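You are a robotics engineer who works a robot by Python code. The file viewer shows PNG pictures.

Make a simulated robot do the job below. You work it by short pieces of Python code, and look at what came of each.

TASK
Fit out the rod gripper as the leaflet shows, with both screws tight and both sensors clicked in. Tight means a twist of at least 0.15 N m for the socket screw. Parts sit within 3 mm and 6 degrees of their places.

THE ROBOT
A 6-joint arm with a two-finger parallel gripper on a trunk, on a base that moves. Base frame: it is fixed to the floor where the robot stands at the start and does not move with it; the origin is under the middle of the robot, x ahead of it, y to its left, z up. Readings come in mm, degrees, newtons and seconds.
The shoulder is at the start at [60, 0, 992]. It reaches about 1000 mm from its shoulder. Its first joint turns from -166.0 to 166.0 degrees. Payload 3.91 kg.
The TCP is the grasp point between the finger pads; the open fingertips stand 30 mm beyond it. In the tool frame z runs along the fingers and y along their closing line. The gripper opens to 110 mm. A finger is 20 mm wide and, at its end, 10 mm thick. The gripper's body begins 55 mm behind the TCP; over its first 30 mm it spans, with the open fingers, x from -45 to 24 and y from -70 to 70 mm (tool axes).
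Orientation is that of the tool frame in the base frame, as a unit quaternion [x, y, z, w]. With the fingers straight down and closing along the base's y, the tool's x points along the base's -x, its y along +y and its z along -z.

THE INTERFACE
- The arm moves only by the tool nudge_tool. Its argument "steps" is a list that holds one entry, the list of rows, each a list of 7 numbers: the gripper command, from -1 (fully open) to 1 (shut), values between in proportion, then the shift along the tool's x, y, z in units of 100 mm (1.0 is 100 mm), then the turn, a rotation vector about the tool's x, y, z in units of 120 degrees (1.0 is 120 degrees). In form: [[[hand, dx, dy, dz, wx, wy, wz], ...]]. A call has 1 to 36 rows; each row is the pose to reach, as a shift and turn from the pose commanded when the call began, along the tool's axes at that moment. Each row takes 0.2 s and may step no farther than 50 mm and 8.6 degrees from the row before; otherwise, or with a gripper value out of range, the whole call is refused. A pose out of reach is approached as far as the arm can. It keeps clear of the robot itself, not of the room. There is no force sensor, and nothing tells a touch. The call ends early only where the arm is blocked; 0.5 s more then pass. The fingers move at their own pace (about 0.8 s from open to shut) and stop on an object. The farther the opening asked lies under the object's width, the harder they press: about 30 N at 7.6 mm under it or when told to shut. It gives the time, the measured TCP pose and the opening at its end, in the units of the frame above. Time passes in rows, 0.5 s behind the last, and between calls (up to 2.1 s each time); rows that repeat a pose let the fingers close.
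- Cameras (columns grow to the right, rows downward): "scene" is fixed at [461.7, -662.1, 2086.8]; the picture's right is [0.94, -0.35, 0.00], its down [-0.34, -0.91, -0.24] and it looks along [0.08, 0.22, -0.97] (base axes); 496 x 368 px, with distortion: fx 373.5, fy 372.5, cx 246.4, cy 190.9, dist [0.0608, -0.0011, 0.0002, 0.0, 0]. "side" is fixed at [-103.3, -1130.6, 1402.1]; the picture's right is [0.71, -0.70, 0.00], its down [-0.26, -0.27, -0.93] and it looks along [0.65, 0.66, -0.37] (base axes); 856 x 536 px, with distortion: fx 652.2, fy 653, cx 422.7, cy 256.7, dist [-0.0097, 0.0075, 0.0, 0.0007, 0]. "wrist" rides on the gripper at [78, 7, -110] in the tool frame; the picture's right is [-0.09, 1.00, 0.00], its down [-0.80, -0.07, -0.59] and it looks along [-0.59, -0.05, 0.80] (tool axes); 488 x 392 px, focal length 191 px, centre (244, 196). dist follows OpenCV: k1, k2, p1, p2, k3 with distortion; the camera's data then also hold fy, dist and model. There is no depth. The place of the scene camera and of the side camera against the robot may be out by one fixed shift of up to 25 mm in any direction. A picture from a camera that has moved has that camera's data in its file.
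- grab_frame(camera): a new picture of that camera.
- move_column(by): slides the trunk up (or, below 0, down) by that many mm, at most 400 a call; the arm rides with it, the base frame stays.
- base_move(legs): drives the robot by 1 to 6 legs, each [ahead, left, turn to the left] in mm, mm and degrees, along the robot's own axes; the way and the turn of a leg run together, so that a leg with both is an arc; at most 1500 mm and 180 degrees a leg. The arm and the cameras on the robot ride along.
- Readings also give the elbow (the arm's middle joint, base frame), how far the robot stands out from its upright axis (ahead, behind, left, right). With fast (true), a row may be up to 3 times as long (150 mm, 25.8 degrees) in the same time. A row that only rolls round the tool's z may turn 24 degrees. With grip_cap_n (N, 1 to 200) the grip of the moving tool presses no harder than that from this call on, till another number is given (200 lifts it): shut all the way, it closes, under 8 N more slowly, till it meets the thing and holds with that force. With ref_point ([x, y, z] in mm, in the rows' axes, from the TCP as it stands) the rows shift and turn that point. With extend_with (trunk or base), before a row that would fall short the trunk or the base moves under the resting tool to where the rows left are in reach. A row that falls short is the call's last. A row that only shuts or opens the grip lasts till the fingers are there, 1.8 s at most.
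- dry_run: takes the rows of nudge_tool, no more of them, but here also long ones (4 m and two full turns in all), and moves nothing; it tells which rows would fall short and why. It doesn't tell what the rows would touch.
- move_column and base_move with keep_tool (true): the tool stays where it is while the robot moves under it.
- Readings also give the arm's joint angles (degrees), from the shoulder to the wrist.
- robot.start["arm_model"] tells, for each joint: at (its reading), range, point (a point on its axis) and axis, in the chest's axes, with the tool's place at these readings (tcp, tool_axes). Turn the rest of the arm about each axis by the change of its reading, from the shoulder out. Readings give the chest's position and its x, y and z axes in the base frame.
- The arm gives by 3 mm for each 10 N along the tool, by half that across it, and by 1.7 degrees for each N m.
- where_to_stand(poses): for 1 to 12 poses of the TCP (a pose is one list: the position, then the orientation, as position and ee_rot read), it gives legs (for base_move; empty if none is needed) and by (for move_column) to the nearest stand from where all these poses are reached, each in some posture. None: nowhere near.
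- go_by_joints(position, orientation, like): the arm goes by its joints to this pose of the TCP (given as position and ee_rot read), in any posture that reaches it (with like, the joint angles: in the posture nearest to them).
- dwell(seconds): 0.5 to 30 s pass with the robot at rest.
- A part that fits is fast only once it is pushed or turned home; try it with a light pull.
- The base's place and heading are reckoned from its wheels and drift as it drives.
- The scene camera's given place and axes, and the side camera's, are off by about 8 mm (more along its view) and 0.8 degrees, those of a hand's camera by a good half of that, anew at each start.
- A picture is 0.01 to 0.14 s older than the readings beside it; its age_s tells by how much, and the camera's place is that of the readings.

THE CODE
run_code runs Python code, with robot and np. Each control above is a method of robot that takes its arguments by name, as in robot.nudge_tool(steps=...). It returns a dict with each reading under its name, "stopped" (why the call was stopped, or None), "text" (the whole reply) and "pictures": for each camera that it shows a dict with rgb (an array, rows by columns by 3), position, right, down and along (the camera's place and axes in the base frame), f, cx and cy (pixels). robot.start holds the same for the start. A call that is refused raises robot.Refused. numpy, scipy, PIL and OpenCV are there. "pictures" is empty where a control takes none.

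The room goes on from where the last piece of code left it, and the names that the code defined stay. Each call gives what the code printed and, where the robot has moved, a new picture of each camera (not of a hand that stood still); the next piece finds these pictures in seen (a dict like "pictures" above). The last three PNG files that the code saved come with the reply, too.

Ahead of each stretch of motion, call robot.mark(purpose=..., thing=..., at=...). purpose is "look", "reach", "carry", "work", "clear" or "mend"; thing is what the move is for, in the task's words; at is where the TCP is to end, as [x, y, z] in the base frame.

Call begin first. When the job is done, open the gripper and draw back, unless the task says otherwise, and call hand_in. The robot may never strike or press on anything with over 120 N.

Request:
begin()

```text
The code runs in /workdir/runs/start0.
t: 0.0
position: [303.0, 220.5, 1227.7]
ee_rot: [0.0, 1.0, 0.0, 0.0]
opening: 110.1
joint angles: [-53.6, 1.1, 0.0, 79.4, 0.0, 99.4, 53.6]
elbow: [31.1, -33.0, 1424.0]
trunk travel left (down, up): [-407.0, 133.0]
robot x, y, heading: [-0.0, 3.7, 0.0]
stands out: [353.0, 280.0, 309.0, 280.0]
chest position: [-0.3, 0.3, 990.6]
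chest axes: [[1.0, 0.0, 0.0001], [0.0, 1.0, -0.0004], [-0.0001, 0.0004, 1.0]]
at 0 s; pictures: scene, wrist, side
```

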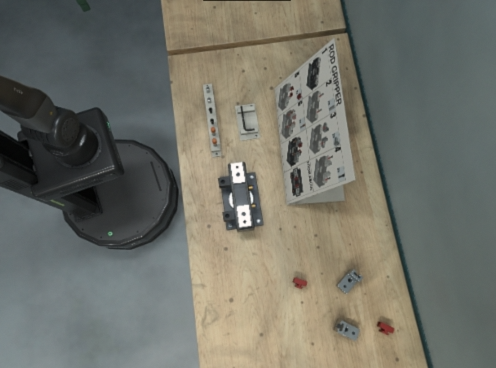

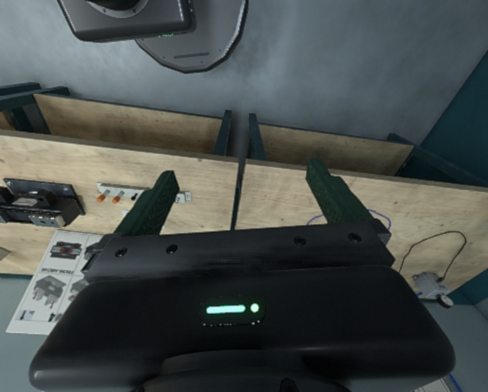

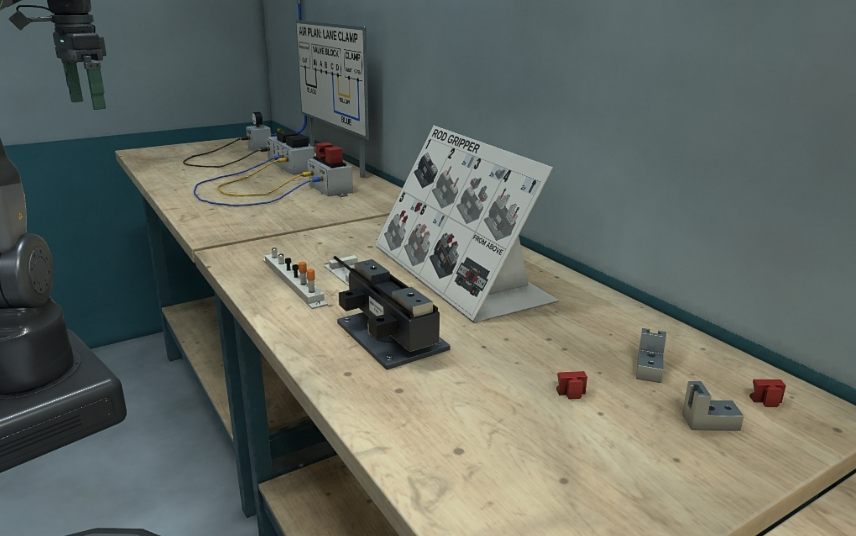

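```python
from PIL import Image
import cv2, json
print(robot.start.keys())
for k,v in robot.start.items():
    if k not in('pictures',): print(k, v)
P=robot.start['pictures']
for c in P:
    print(c,{k:v for k,v in P[c].items() if k!='rgb'})
def crop(img,x0,y0,x1,y1,s,name):
    im=Image.fromarray(np.asarray(img).astype(np.uint8)).crop((x0,y0,x1,y1)).resize((int((x1-x0)*s),int((y1-y0)*s)),Image.BICUBIC); im.save(name); return im
crop(P['side']['rgb'],360,110,570,330,5,'a.png')
crop(P['scene']['rgb'],260,25,370,215,6,'b.png')
crop(P['side']['rgb'],250,230,470,380,5,'c.png')
```

```text
dict_keys(['stopped', 'text', 't', 'position', 'ee_rot', 'opening', 'joint angles', 'elbow', 'trunk travel left (down, up)', 'robot x, y, heading', 'stands out', 'chest position', 'chest axes', 'pictures', 'arm_model'])
stopped None
text t: 0.0
position: [303.0, 220.5, 1227.7]
ee_rot: [0.0, 1.0, 0.0, 0.0]
opening: 110.1
joint angles: [-53.6, 1.1, 0.0, 79.4, 0.0, 99.4, 53.6]
elbow: [31.1, -33.0, 1424.0]
trunk travel left (down, up): [-407.0, 133.0]
robot x, y, heading: [-0.0, 3.7, 0.0]
stands out: [353.0, 280.0, 309.0, 280.0]
chest position: [-0.3, 0.3, 990.6]
chest axes: [[1.0, 0.0, 0.0001], [0.0, 1.0, -0.0004], [-0.0001, 0.0004, 1.0]]
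t 0.0
position [303.0, 220.5, 1227.7]
ee_rot [0.0, 1.0, 0.0, 0.0]
opening 110.1
joint angles [-53.6, 1.1, 0.0, 79.4, 0.0, 99.4, 53.6]
elbow [31.1, -33.0, 1424.0]
trunk travel left (down, up) [-407.0, 133.0]
robot x, y, heading [-0.0, 3.7, 0.0]
stands out [353.0, 280.0, 309.0, 280.0]
chest position [-0.3, 0.3, 990.6]
chest axes [[1.0, 0.0, 0.0001], [0.0, 1.0, -0.0004], [-0.0001, 0.0004, 1.0]]
arm_model {'at': [-53.61, 1.12, 0.0, 79.43, 0.0, 99.45, 53.61], 'range': [[-164.0, 164.0], [-84.0, 118.0], [0.0, 0.0], [2.0, 152.0], [-164.0, 164.0], [-115.0, 115.0], [-172.0, 172.0]], 'point': [[60.1, -0.4, -179.9], [60.1, -0.4, 0.1], [61.6, 1.5, 129.1], [35.4, -34.1, 431.0], [107.7, 64.0, 400.6], [303.4, 219.7, 440.9], [303.4, 219.8, 370.9]], 'axis': [[-0.0001, 0.0004, -1.0], [-0.805, 0.5933, 0.0003], [0.0, 0.0, 0.0], [-0.805, 0.5933, 0.0003], [0.5853, 0.794, 0.1645], [-0.805, 0.5933, 0.0003], [0.0, 0.0004, -1.0]], 'slides': [False, False, False, False, False, False, False], 'tcp': [303.4, 219.8, 235.9], 'tool_axes': [[-1.0, 0.0, 0.0], [0.0, 1.0, 0.0004], [0.0, 0.0004, -1.0]]}
scene {'position': array([ 461.7, -662.1, 2086.8]), 'right': array([ 0.9368, -0.3497,  0.    ]), 'down': array([-0.3398, -0.9103, -0.2363]), 'along': array([ 0.0826,  0.2214, -0.9717]), 'f': 373.5, 'cx': 246.4, 'cy': 190.9, 'fy': 372.5, 'dist': array([ 0.0608, -0.0011,  0.0002,  0.    ,  0.    ]), 'model': 'radial', 'age_s': 0.026}
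wrist {'position': array([ 225.5,  228.2, 1337.7]), 'right': array([ 8.840e-02,  9.961e-01, -5.000e-04]), 'down': array([ 0.8004, -0.0707,  0.5952]), 'along': array([ 0.5929, -0.0531, -0.8036]), 'f': 191.3, 'cx': 244.0, 'cy': 196.0, 'age_s': 0.023}
side {'position': array([ -103.3, -1130.6,  1402.1]), 'right': array([ 0.7136, -0.7005,  0.    ]), 'down': array([-0.2622, -0.2672, -0.9273]), 'along': array([ 0.6496,  0.6618, -0.3744]), 'f': 652.2, 'cx': 422.7, 'cy': 256.7, 'fy': 653.0, 'dist': array([-0.0097,  0.0075,  0.    ,  0.0007,  0.    ]), 'model': 'radial', 'age_s': 0.048}
at 0 s; pictures: a.png, b.png, c.png
```

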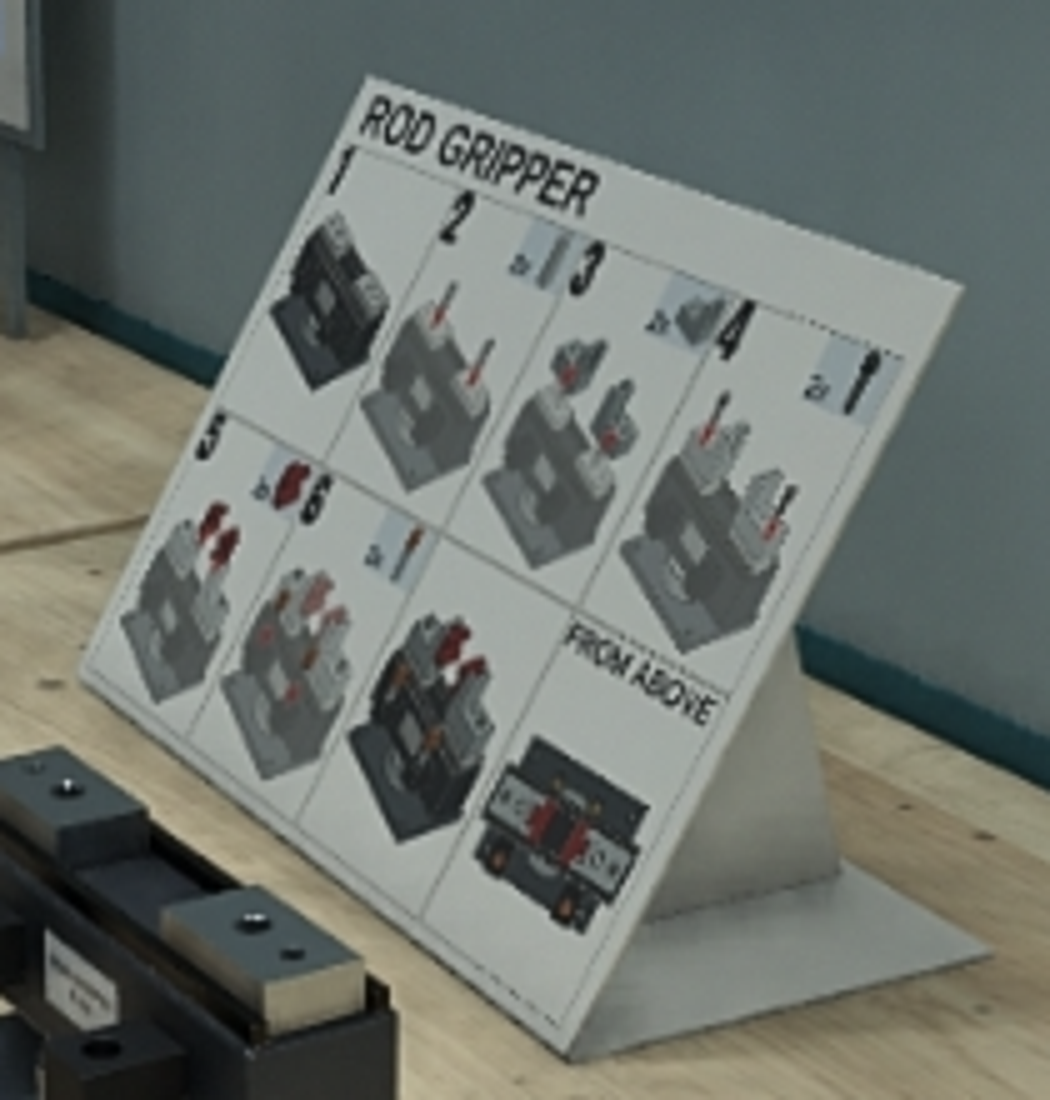

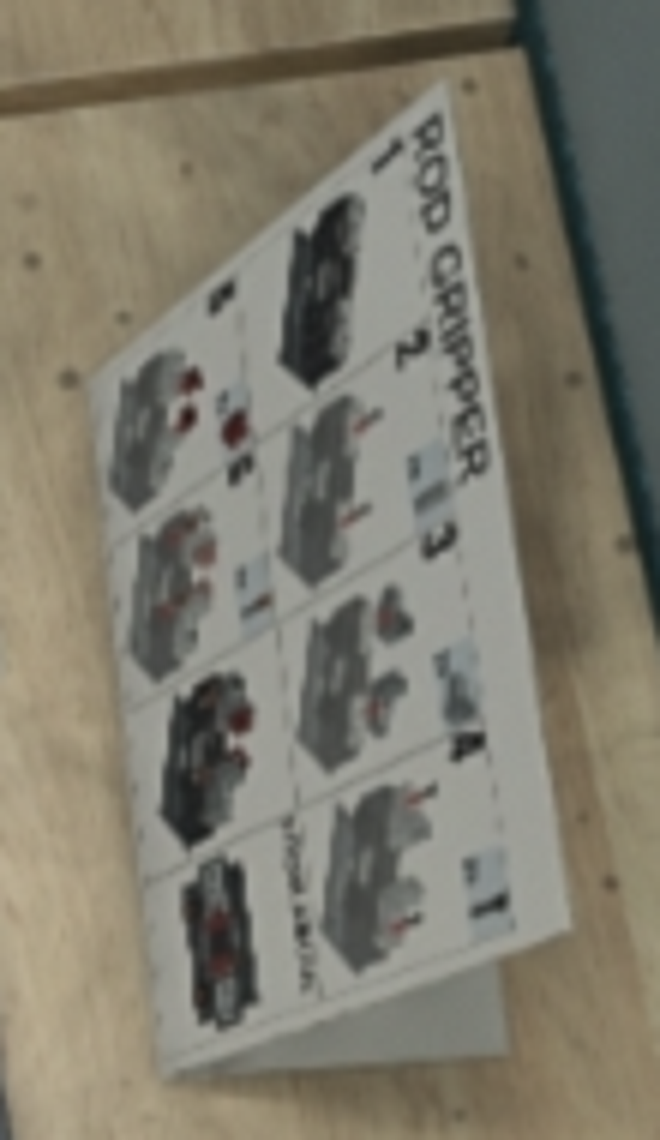

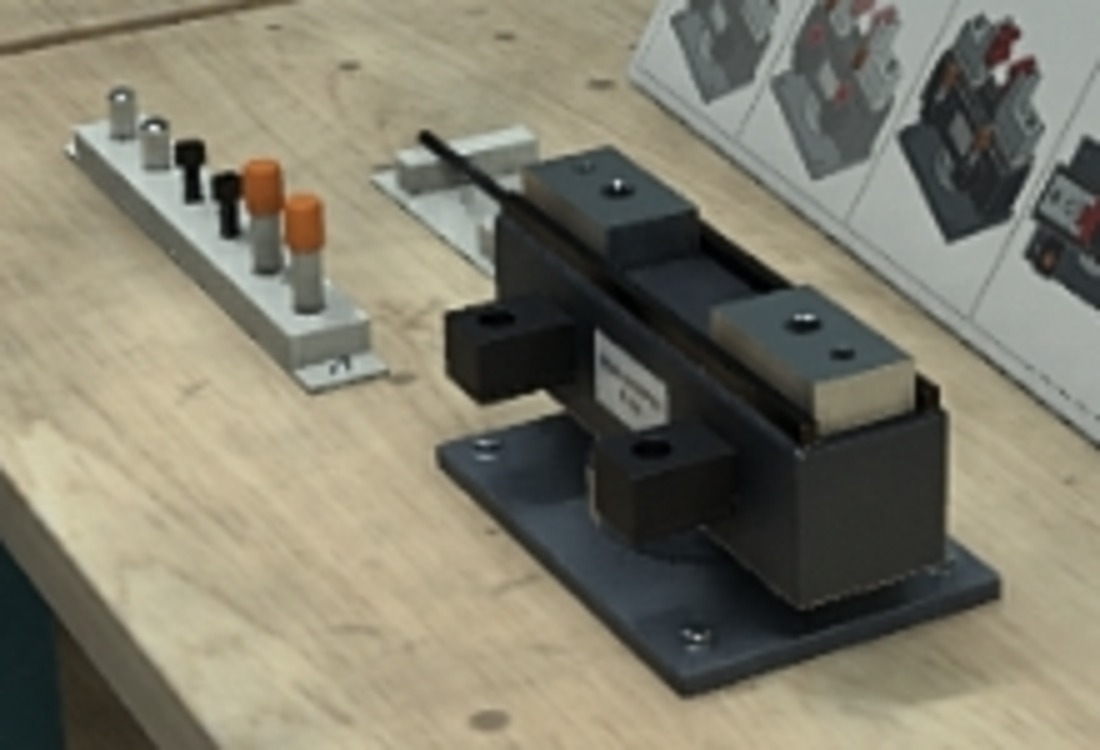

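```python
import time
def grab(c,n=1):
    ims=[]
    for i in range(n):
        r=robot.grab_frame(camera=c); p=r['pictures'][c]; ims.append(p['rgb'].astype(np.float32))
    p=dict(p); p['rgb']=np.mean(ims,0); p['std']=np.std(ims,0).mean(); p['t']=r.get('t')
    return p
t0=time.time()
S0=grab('side',8); C0=grab('scene',8); W0=grab('wrist',4)
print(time.time()-t0,S0['std'],C0['std'],W0['std'],S0['t'],W0['t'])
def rect(img,quad,w,h,name):
    H=cv2.getPerspectiveTransform(np.float32([[0,0],[w,0],[w,h],[0,h]]),np.float32(quad))
    o=cv2.warpPerspective(img.astype(np.float32),H,(w,h),flags=cv2.INTER_CUBIC|cv2.WARP_INVERSE_MAP)
    o=np.clip((o-10)*1.45,0,255)
    Image.fromarray(o.astype(np.uint8)).save(name)
q=[[360+366/5-.5,110+75/5-.5],[360+962/5-.5,110+287/5-.5],[360+570/5-.5,110+1058/5-.5],[360+78/5-.5,110+680/5-.5]]
rect(S0['rgb'],q,1500,1050,'a.png')
crop(S0['rgb'],540,310,810,450,5,'b.png')
crop(C0['rgb'],190,70,290,250,6,'c.png')
```

```text
12.266959428787231 0.6906131 0.69094276 1.8742348 None None
at 0 s; pictures: a.png, b.png, c.png
```

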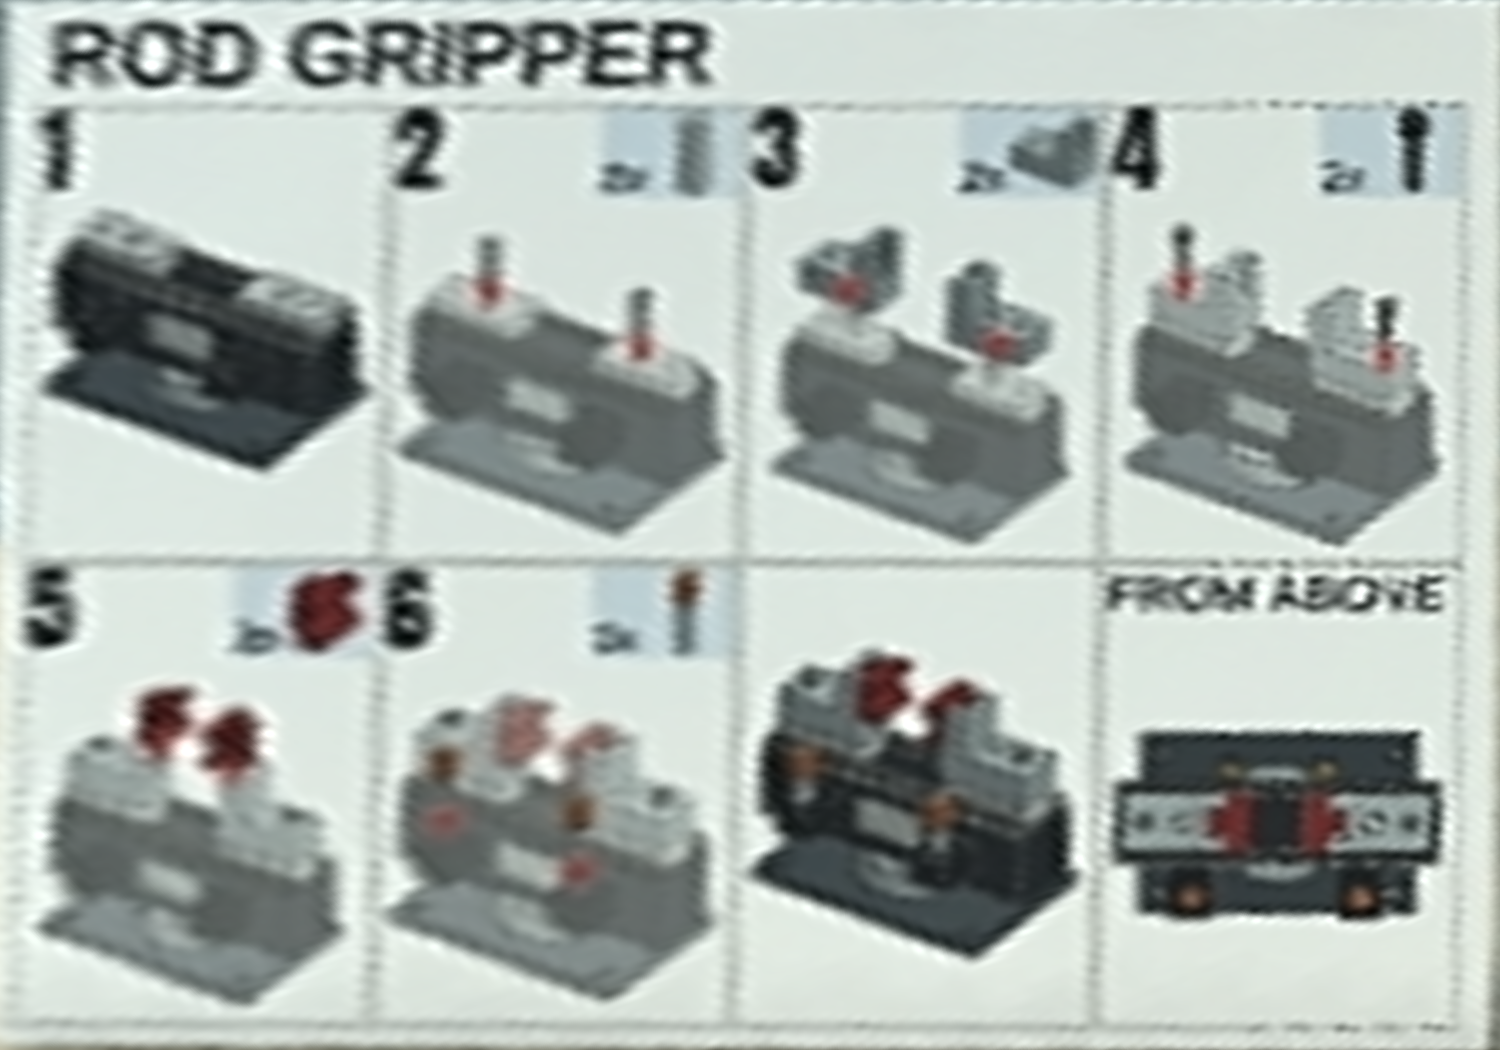

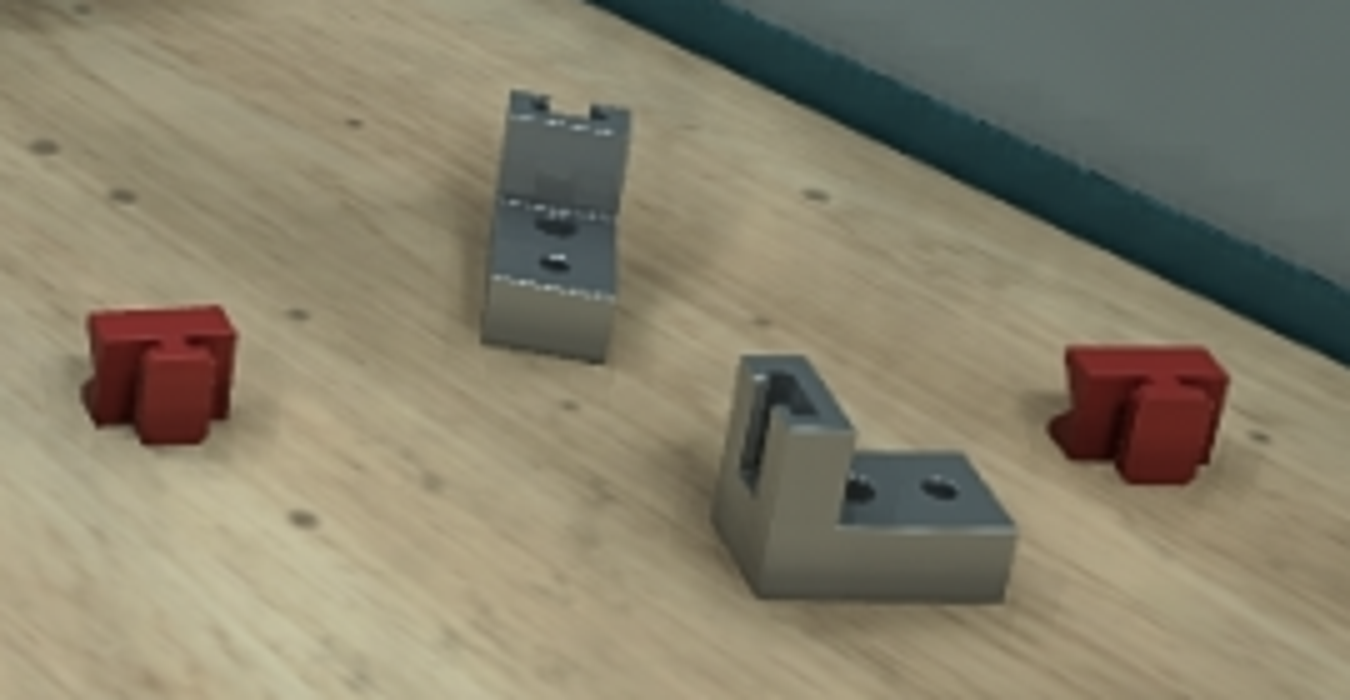

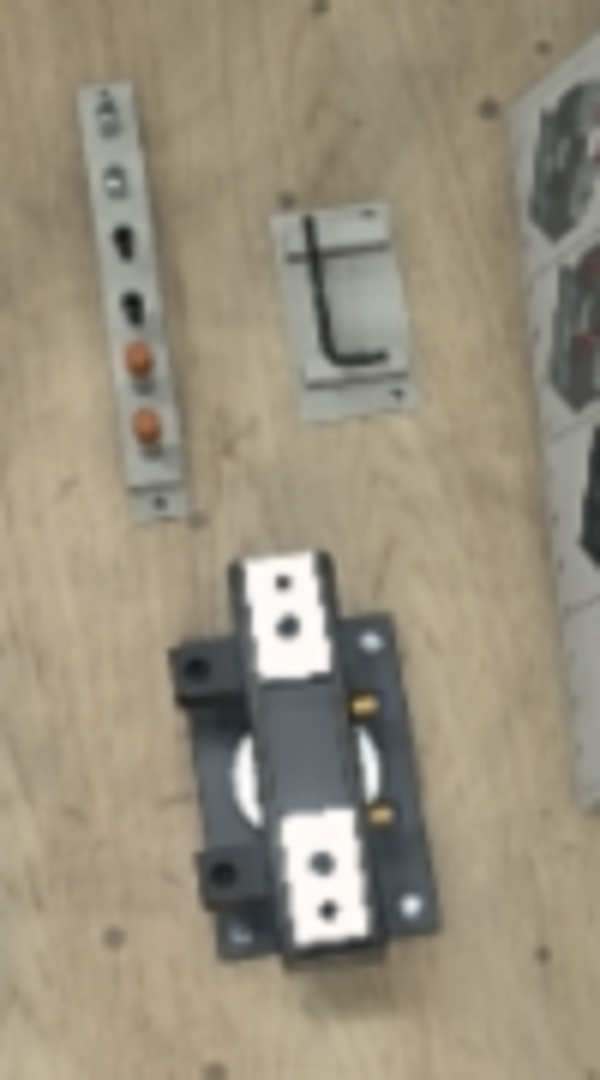

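```python
from scipy.spatial.transform import Rotation as Rot
from scipy.optimize import least_squares
np.set_printoptions(precision=2,suppress=True,linewidth=150)
def camR(p):
    R=np.array([p['right'],p['down'],p['along']],float)
    U,_,Vt=np.linalg.svd(R); return U@Vt
def proj(p,X):
    X=np.atleast_2d(np.asarray(X,float)); c=(X-p['position'])@camR(p).T
    x=c[:,0]/c[:,2]; y=c[:,1]/c[:,2]
    if 'dist' in p:
        k1,k2,p1,p2,k3=p['dist']; r2=x*x+y*y; k=1+k1*r2+k2*r2**2+k3*r2**3
        x,y=x*k+2*p1*x*y+p2*(r2+2*x*x), y*k+p1*(r2+2*y*y)+2*p2*x*y
    return np.c_[p['f']*x+p['cx'],p.get('fy',p['f'])*y+p['cy']]
def ray(p,uv):
    K=np.array([[p['f'],0,p['cx']],[0,p.get('fy',p['f']),p['cy']],[0,0,1.]])
    n=cv2.undistortPoints(np.array([[uv]],float),K,np.array(p.get('dist',np.zeros(5)),float))[0,0]
    d=camR(p).T@np.array([n[0],n[1],1]); return d/np.linalg.norm(d)
def onz(p,uv,z):
    d=ray(p,uv); o=np.array(p['position']); return o+d*(z-o[2])/d[2]
def tri(obs):
    A=np.zeros((3,3)); b=np.zeros(3)
    for p,uv in obs:
        d=ray(p,uv); M=np.eye(3)-np.outer(d,d); A+=M; b+=M@p['position']
    X=np.linalg.solve(A,b)
    return X,[ (proj(p,X)[0]-uv) for p,uv in obs]
def cs(u,v,x0,y0,s): return np.array([x0+u/s-.5,y0+v/s-.5])
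sc=lambda u,v:cs(u,v,190,70,6); sd=lambda u,v:cs(u,v,250,230,5)
pts={'L outer':(sc(283,582),sd(585,166)),'L inner':(sc(288,626),sd(618,187)),'R inner':(sc(322,863),sd(803,322)),'R outer':(sc(329,909),sd(842,354)),
'sensL':(sc(197,668),sd(497,317)),'sensR':(sc(224,874),sd(652,448)),'boltFR':(sc(240,935),sd(696,635)),'plateFR':(sc(221,962),sd(684,683)),'plateBR':(sc(441,930),sd(1000,580)),
's1top':(sc(138,355),sd(262,165)),'s2top':(sc(147,422),sd(304,200)),'scr1':(sc(123,236),sd(190,145)),'scr2':(sc(132,300),sd(227,177)),'pin1':(sc(108,115),sd(122,93)),'pin2':(sc(115,178),sd(155,124)),
'keyend':(sc(309,216),sd(424,135)),'knot':(sc(114,937),sd(489,719)),'knot2':(sc(488,108),sd(601,84)),'knot3':(sc(287,200),sd(349,66))}
for k,(a,b) in pts.items():
    X,e=tri([(C0,a),(S0,b)]); print(k,X,e)
crop(C0['rgb'],280,255,410,350,9,'a.png')
crop(W0['rgb'],0,160,220,340,5,'b.png')
crop(S0['rgb'],255,235,375,315,10,'c.png')
```

```text
L outer [ 554.85 -323.26  972.12] [array([-0.27, -0.12]), array([0.52, 0.06])]
L inner [ 549.17 -347.06  973.16] [array([-0.19, -0.08]), array([0.38, 0.04])]
R inner [ 521.46 -469.12  972.96] [array([-0.56, -0.27]), array([1.22, 0.1 ])]
R outer [ 516.48 -491.91  971.59] [array([-0.65, -0.31]), array([1.42, 0.11])]
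sensL [ 498.68 -342.69  939.86] [array([-0.15, -0.06]), array([0.32, 0.04])]
sensR [ 473.86 -451.4   940.22] [array([-0.46, -0.21]), array([1.02, 0.1 ])]
boltFR [ 470.59 -475.18  885.89] [array([-0.73, -0.33]), array([1.68, 0.15])]
plateFR [ 456.39 -484.74  879.19] [array([-0.59, -0.27]), array([1.38, 0.12])]
plateBR [ 573.1  -508.46  877.7 ] [array([-1.05, -0.55]), array([2.4 , 0.14])]
s1top [ 529.26 -160.8   932.05] [array([0.06, 0.02]), array([-0.11, -0.02])]
s2top [ 520.85 -199.67  932.07] [array([0.06, 0.02]), array([-0.11, -0.02])]
scr1 [547.08 -81.49 912.22] [array([0.29, 0.11]), array([-0.52, -0.09])]
scr2 [ 538.72 -120.11  912.34] [array([0.23, 0.09]), array([-0.42, -0.07])]
pin1 [564.06  -5.24 908.66] [array([0.23, 0.09]), array([-0.39, -0.07])]
pin2 [554.9  -43.9  908.32] [array([0.26, 0.1 ]), array([-0.47, -0.08])]
keyend [652.98 -95.56 890.43] [array([-0.03, -0.01]), array([0.06, 0.01])]
knot [ 406.92 -451.11  873.23] [array([-0.4 , -0.16]), array([0.93, 0.1 ])]
knot2 [781.13 -57.06 868.2 ] [array([0.05, 0.02]), array([-0.08, -0.01])]
knot3 [632.1  -91.16 924.29] [array([-2.74, -1.08]), array([4.82, 0.65])]
at 0 s; pictures: a.png, b.png, c.png
```

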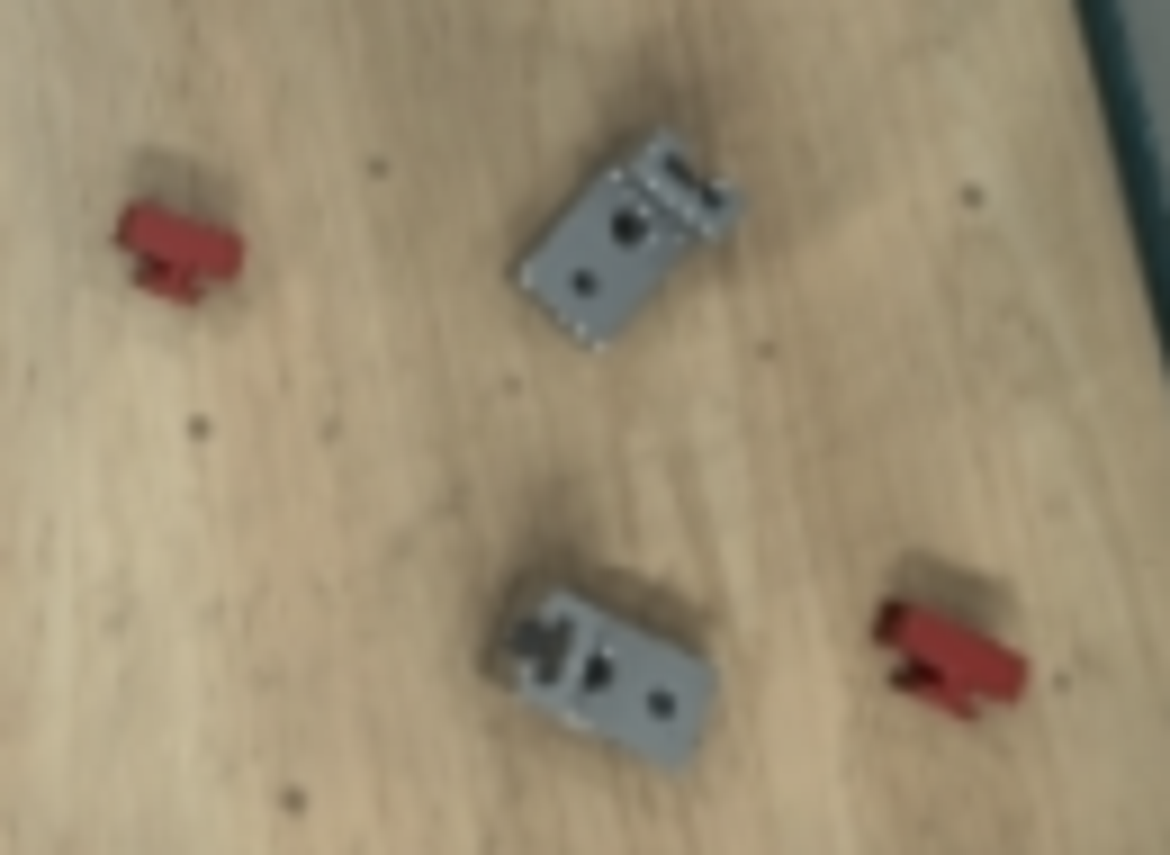

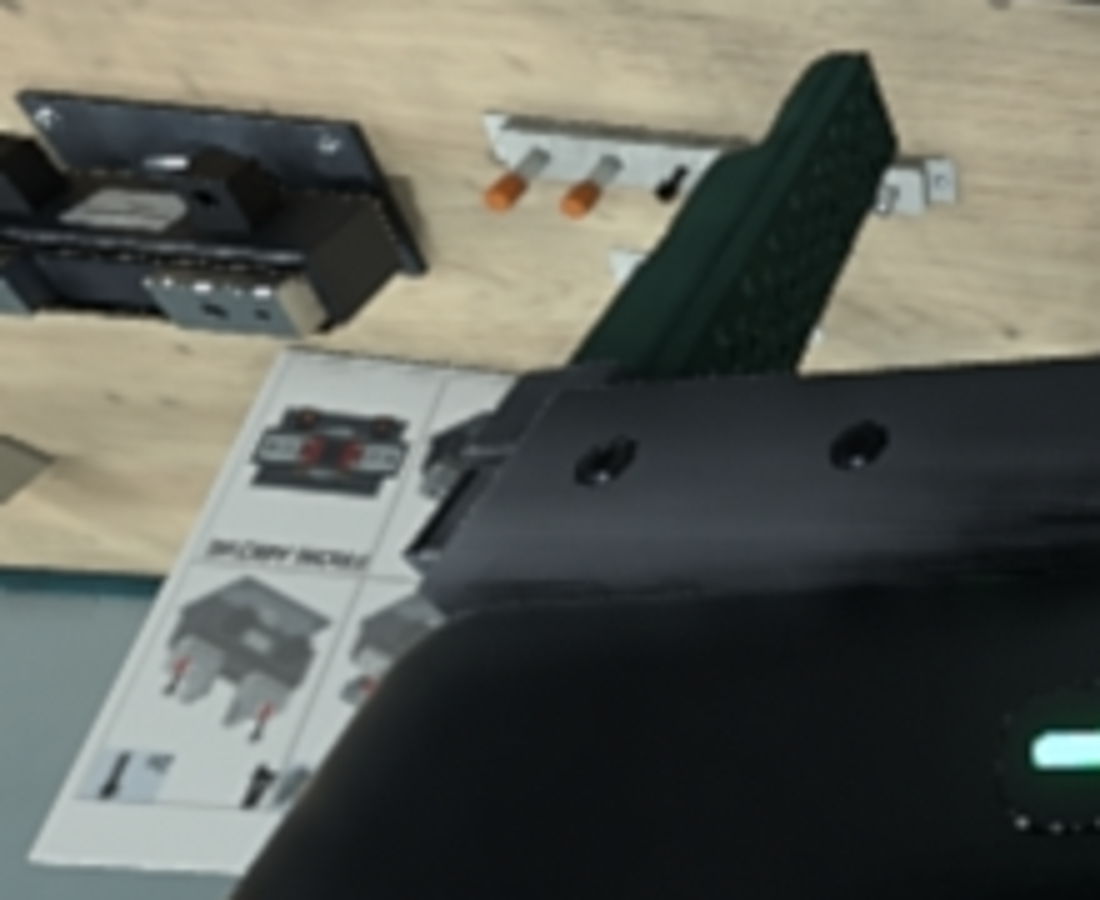

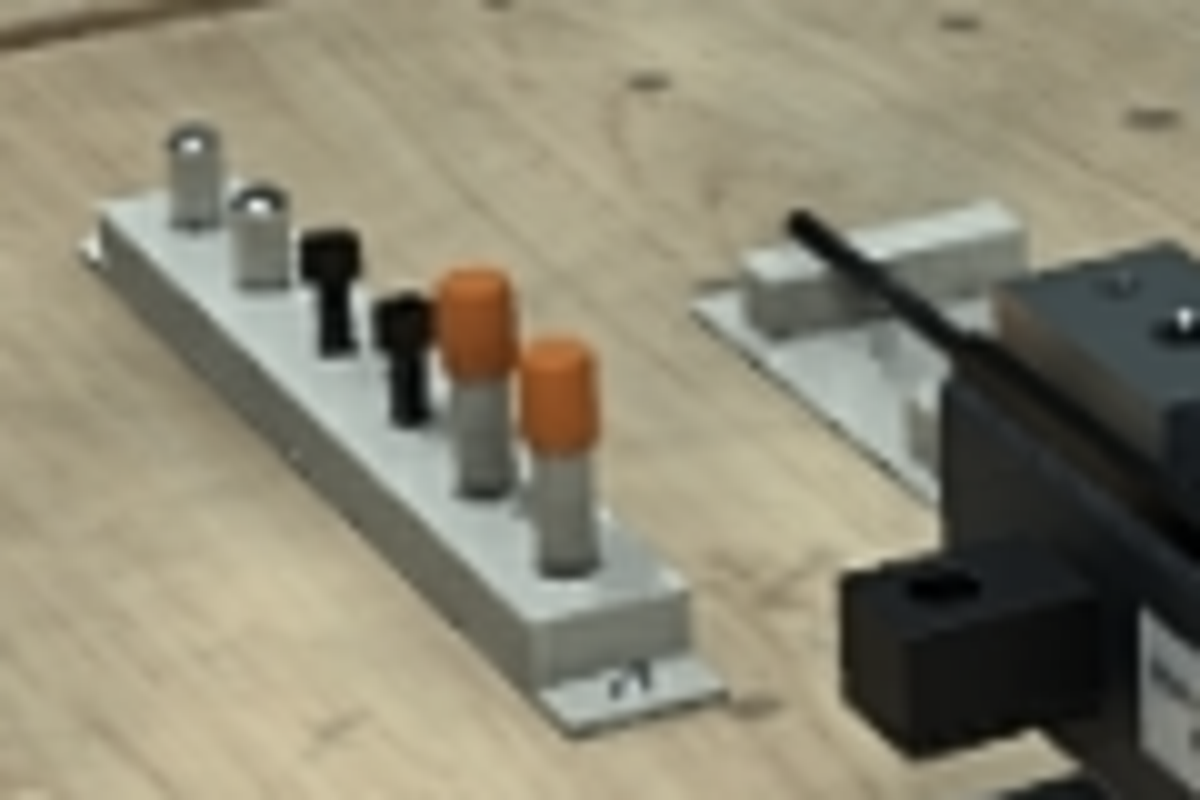

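```python
sc2=lambda u,v:cs(u,v,280,255,9); sd2=lambda u,v:cs(u,v,540,310,5)
pts2={'jawA pinhole':(sc2(628,227),sd2(556,225)),'jawA screwhole':(sc2(584,283),sd2(555,263)),'jawB pinhole':(sc2(598,674),sd2(857,490)),'jawB screwhole':(sc2(661,704),sd2(938,488)),
'padA':(sc2(180,240),sd2(162,323)),'padB':(sc2(955,655),sd2(1146,362)),'k1':(sc2(199,427),sd2(302,519)),'k2':(sc2(972,196),sd2(815,194)),'k3':(sc2(378,167),sd2(297,314)),'k4':(sc2(1062,682),sd2(1259,437))}
for k,(a,b) in pts2.items():
    X,e=tri([(C0,a),(S0,b)]); print(k,X,e)
for uv in [(167,55),(198,360),(347,33),(424,360)]: print(onz(C0,uv,870))
print('leaflet', [tri([(C0,cs(*a,260,25,6)),(S0,cs(*b,360,110,5))])[0] for a,b in [((445,82),(366,75)),((571,930),(962,287)),((160,1075),(570,1058)),((88,388),(78,680))]])
print('key', [onz(C0,sc(*a),890) for a in [(309,216),(331,345),(345,360),(388,356)]])
```

```text
jawA pinhole [ 758.55 -760.31  890.92] [array([-1.9 , -1.44]), array([ 4.72, -0.17])]
jawA screwhole [ 736.41 -771.76  891.84] [array([-1.98, -1.52]), array([ 5.04, -0.16])]
jawB pinhole [ 688.3  -885.49  891.57] [array([-2.44, -2.17]), array([ 7.13, -0.21])]
jawB screwhole [ 703.78 -900.65  892.22] [array([-2.47, -2.24]), array([ 7.25, -0.25])]
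padA [ 612.53 -712.76  898.86] [array([-1.45, -1.01]), array([3.77, 0.03])]
padB [ 799.95 -918.66  896.44] [array([-2.44, -2.21]), array([ 6.72, -0.4 ])]
k1 [ 597.57 -772.57  869.96] [array([-1.85, -1.38]), array([5.16, 0.04])]
k2 [ 880.85 -792.4   865.79] [array([-2.25, -1.72]), array([ 5.31, -0.32])]
k3 [ 690.64 -713.97  868.23] [array([-1.79, -1.26]), array([ 4.5 , -0.03])]
k4 [ 837.88 -943.7   865.69] [array([-2.8 , -2.56]), array([ 7.73, -0.44])]
[472.99 194.1  870.  ]
[ 247.81 -822.08  870.  ]
[1121.41   47.26  870.  ]
[  876.33 -1050.93   870.  ]
leaflet [array([ 937.01, -104.87, 1130.29]), array([ 820.07, -511.08, 1127.73]), array([ 671.96, -470.61,  871.44]), array([788.67, -68.27, 871.11])]
key [array([653.13, -95.44, 890.  ]), array([ 637.1 , -175.12,  890.  ]), array([ 641.39, -186.55,  890.  ]), array([ 665.28, -192.86,  890.  ])]
at 0 s; pictures: none, as the robot has not moved
```

```python
AM=robot.start['arm_model']
q0=np.array(AM['at']); JP=np.array(AM['point']); JA=np.array(AM['axis']); JR=np.array(AM['range'])
def fk(q,full=False):
    R=np.eye(3); t=np.zeros(3); pts=[]
    for i in range(7):
        pts.append(R@JP[i]+t)
        if np.linalg.norm(JA[i])<.5: continue
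        Ri=Rot.from_rotvec(JA[i]/np.linalg.norm(JA[i])*np.radians(q[i]-q0[i])).as_matrix()
        t=t+R@(JP[i]-Ri@JP[i]); R=R@Ri
    p=R@np.array(AM['tcp'])+t; Rt=R@np.array(AM['tool_axes']).T
    return (p,Rt,np.array(pts)) if full else (p,Rt)
for e in [2,5,10,15,20,30,40,79,120,152]:
    q=q0.copy(); q[3]=e; p,R,pp=fk(q,True); print(e,np.linalg.norm(pp[5]-pp[1]))
print(robot.where_to_stand(poses=[[800,-919,920,0,1,0,0]]))
print(robot.where_to_stand(poses=[[800,-919,920,0,1,0,0],[564,-5,925,0,1,0,0],[535,-408,1020,0,1,0,0]]))
crop(S0['rgb'],0,200,420,536,3,'a.png')
crop(C0['rgb'],0,60,220,270,5,'b.png')
crop(W0['rgb'],0,0,488,220,3,'c.png')
```

```text
2 790.82930460106
5 787.5962179383596
10 781.0276027895571
15 772.9954066029712
20 763.5156492532866
30 740.2921516593129
40 711.5435503390258
79 551.634057505309
120 320.9601421170567
152 133.07142228500527
{'stopped': None, 'text': 'legs: None\nby: None', 'legs': None, 'by': None, 'pictures': {}}
{'stopped': None, 'text': 'legs: None\nby: None', 'legs': None, 'by': None, 'pictures': {}}
at 0 s; pictures: scene, wrist, side, a.png, b.png, c.png
```

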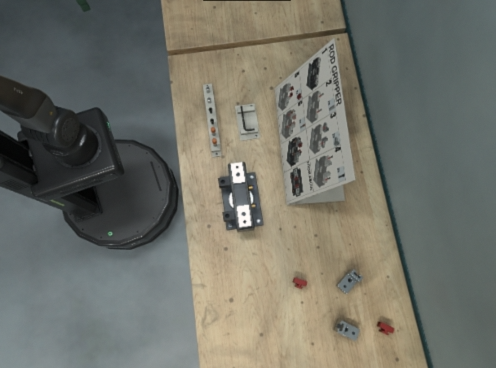

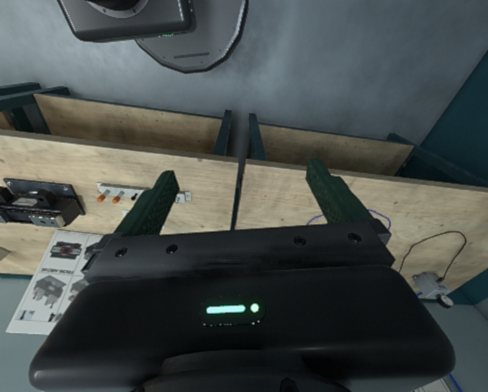

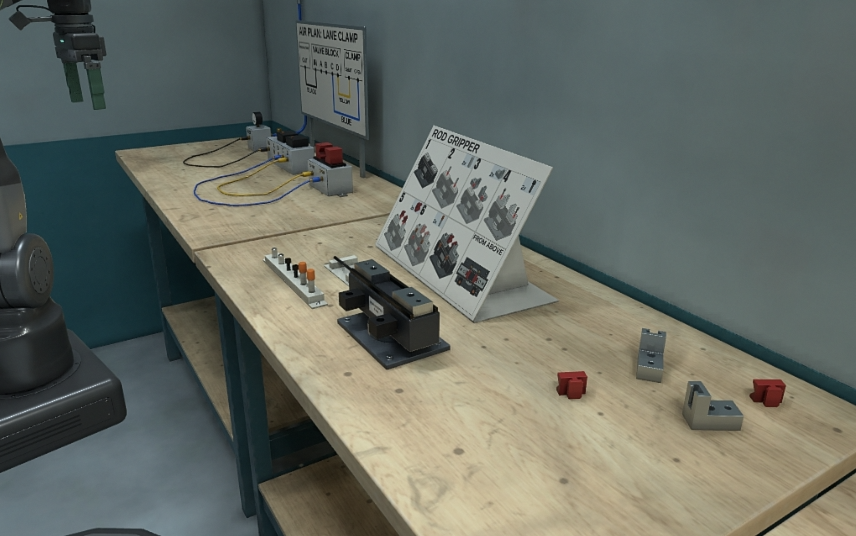

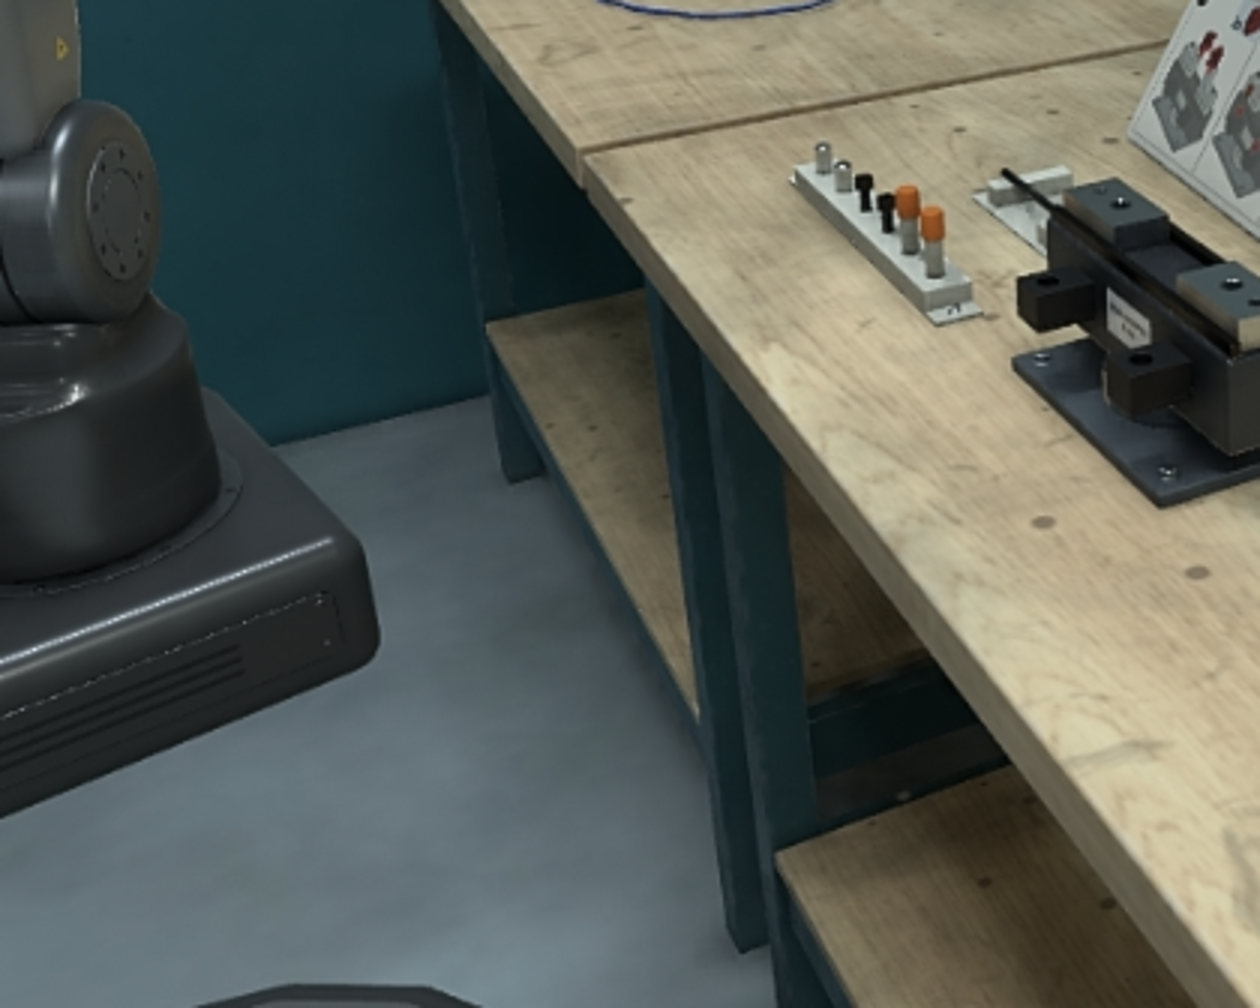

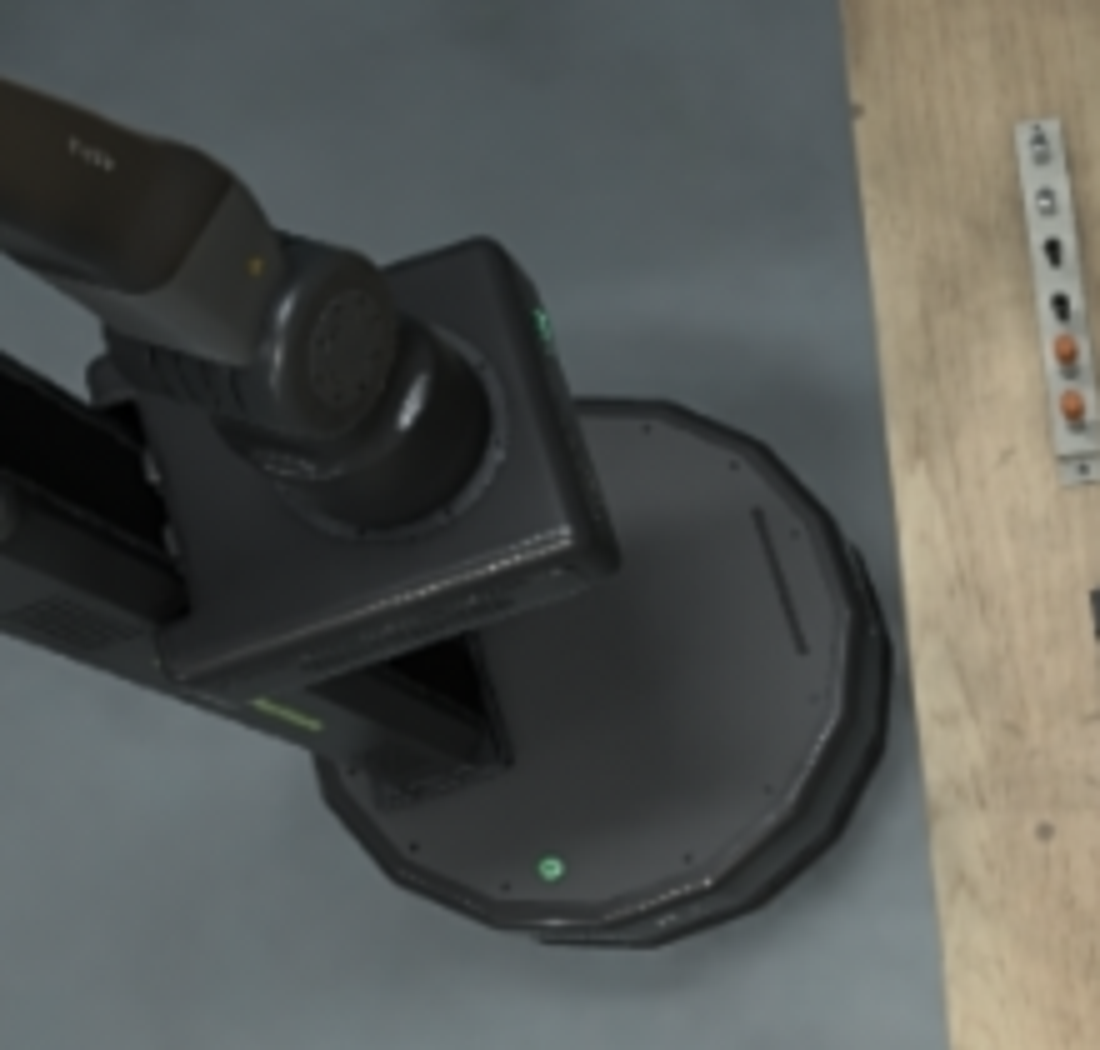

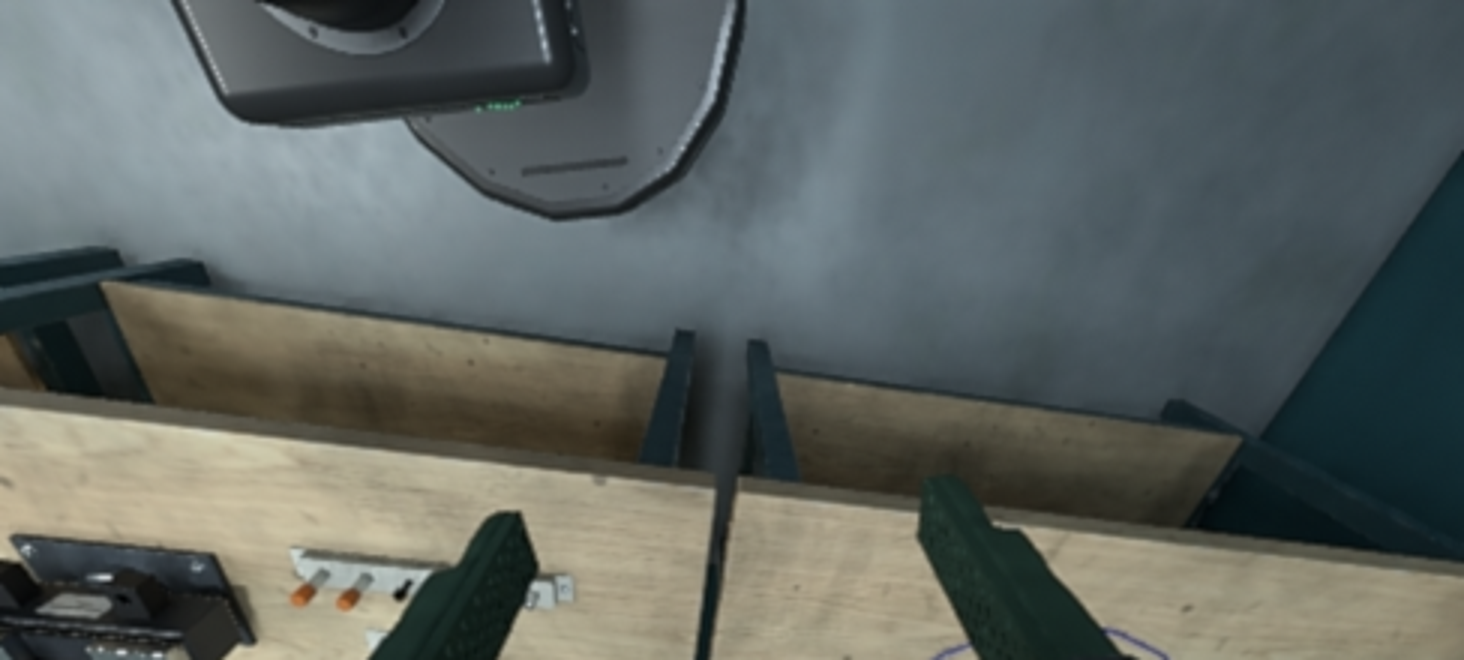

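```python
th=np.radians(-12.5); U=np.array([np.cos(th),np.sin(th),0]); V=np.array([-np.sin(th),np.cos(th),0]); Z=np.array([0,0,1.])
def uv(X): X=np.asarray(X); return np.array([X@U,X@V,X[2]])
w3=lambda u,v:cs(u,v,0,0,3); s3=lambda u,v:cs(u,v,0,200,3)
print('legs',[uv(onz(W0,w3(*a),0)) for a in [(677,330),(693,331),(748,340),(765,341),(200,260),(115,247)]])
print('side leg',uv(onz(S0,s3(740,952),0)),uv(onz(S0,s3(510,484),0)))
print('shelf',tri([(W0,w3(668,357)),(S0,s3(777,852))]), uv(tri([(W0,w3(668,357)),(S0,s3(777,852))])[0]))
for o in [[(W0,w3(716,488)),(S0,s3(586,154))],[(W0,w3(716,488)),(C0,(167,55))],[(S0,s3(586,154)),(C0,(167,55))],
  [(W0,cs(503,192,0,160,5)),(S0,sd(304,200))],[(W0,cs(503,192,0,160,5)),(C0,sc(147,422))],[(W0,cs(214,311,0,160,5)),(C0,sc(288,626))],[(W0,cs(214,311,0,160,5)),(S0,sd(618,187))]]:
    X,e=tri(o); print(uv(X),e)
print([uv(onz(W0,w3(*a),870)) for a in [(716,488),(0,402),(1464,577)]])
for k,(a,b) in list(pts.items())+list(pts2.items()):
    print(k,uv(tri([(C0,a),(S0,b)])[0]))
```

```text
legs [array([473.49, 186.52,   0.  ]), array([471.02, 221.17,   0.  ]), array([473.77, 342.46,   0.  ]), array([470.99, 379.77,   0.  ]), array([ 466.41, -786.03,    0.  ]), array([ 464.26, -946.14,    0.  ])]
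side leg [485.71 386.97   0.  ] [ 490.4  1401.22    0.  ]
shelf (array([501.39,  83.72, 266.29]), [array([-0.21,  2.13]), array([-3.96,  2.37])]) [471.39 190.26 266.29]
[417.72 286.04 867.03] [array([-0.49,  4.  ]), array([-4.2 ,  2.87])]
[414.16 290.96 861.96] [array([1.48, 2.2 ]), array([-1.05,  1.71])]
[423.98 287.58 873.09] [array([-1.86, -0.43]), array([1.1 , 0.41])]
[544.87 -80.48 924.46] [array([-0.59,  3.71]), array([-3.69,  4.26])]
[545.69 -79.77 915.32] [array([1.76, 1.93]), array([-1.4 ,  1.44])]
[ 607.62 -220.84  963.54] [array([1.69, 1.5 ]), array([-1.24,  1.2 ])]
[ 605.53 -221.45  969.21] [array([-0.71,  2.42]), array([-2.15,  3.19])]
[array([404.05, 285.93, 870.  ]), array([ 402.99, -302.82,  870.  ]), array([ 404.49, 1036.46,  870.  ])]
L outer [ 611.67 -195.5   972.12]
L inner [ 611.27 -219.97  973.16]
R inner [ 610.63 -345.13  972.96]
R outer [ 610.71 -368.46  971.59]
sensL [ 561.03 -226.63  939.86]
sensR [ 560.33 -338.14  940.22]
boltFR [ 562.28 -362.06  885.89]
plateFR [ 550.49 -374.47  879.19]
plateBR [ 669.57 -372.37  877.7 ]
s1top [551.52 -42.44 932.05]
s2top [551.72 -82.2  932.07]
scr1 [551.75  38.85 912.22]
scr2 [551.95  -0.66 912.34]
pin1 [551.82 116.97 908.66]
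pin2 [551.25  77.24 908.32]
keyend [658.18  48.04 890.43]
knot [ 494.91 -352.34  873.23]
knot2 [774.96 113.36 868.2 ]
knot3 [636.85  47.81 924.29]
jawA pinhole [ 905.13 -578.11  890.92]
jawA screwhole [ 885.99 -594.08  891.84]
jawB pinhole [ 863.64 -715.53  891.57]
jawB screwhole [ 882.04 -726.97  892.22]
padA [ 752.28 -563.29  898.86]
padB [ 979.82 -723.74  896.44]
k1 [ 750.62 -624.92  869.96]
k2 [1031.48 -582.97  865.79]
k3 [ 828.8  -547.57  868.23]
k4 [1022.27 -739.98  865.69]
at 0 s; pictures: none, as the robot has not moved
```

```python
def xyz(u,v,z): return u*U+v*V+z*Z
print(xyz(162,-553,0))
robot.mark(purpose='reach',thing='first dowel pin',at=[555,-44,922])
r=robot.base_move(legs=[[38,-578,0]]); print(r['text'])
r=robot.move_column(by=115,keep_tool=True); print(r['text'])
```

```text
[  38.47 -574.95    0.  ]
t: 3.4
position: [340.4, -366.7, 1227.1]
ee_rot: [-0.008, 1.0, -0.001, -0.001]
opening: 110.1
joint angles: [-53.6, 1.1, 0.0, 79.5, 0.0, 99.4, 53.6]
elbow: [78.6, -624.5, 1421.7]
trunk travel left (down, up): [-407.0, 133.0]
robot x, y, heading: [46.2, -595.6, 0.9]
stands out: [353.0, 280.0, 310.0, 280.0]
chest position: [41.4, -591.5, 991.3]
chest axes: [[0.9999, 0.0161, 0.0001], [-0.0161, 0.9999, -0.0007], [-0.0001, 0.0007, 1.0]]
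t: 5.8
position: [340.6, -367.0, 1226.7]
ee_rot: [-0.008, 1.0, -0.001, -0.001]
opening: 110.1
joint angles: [-53.6, 3.3, 0.0, 96.0, 0.0, 80.7, 53.6]
elbow: [86.1, -612.7, 1541.3]
trunk travel left (down, up): [-522.0, 18.0]
robot x, y, heading: [46.3, -595.6, 0.9]
stands out: [353.0, 280.0, 309.0, 280.0]
chest position: [41.6, -593.1, 1106.3]
chest axes: [[0.9999, 0.0161, 0.0], [-0.0161, 0.9999, -0.0005], [0.0, 0.0005, 1.0]]
at 6 s; pictures: scene, wrist, side
```

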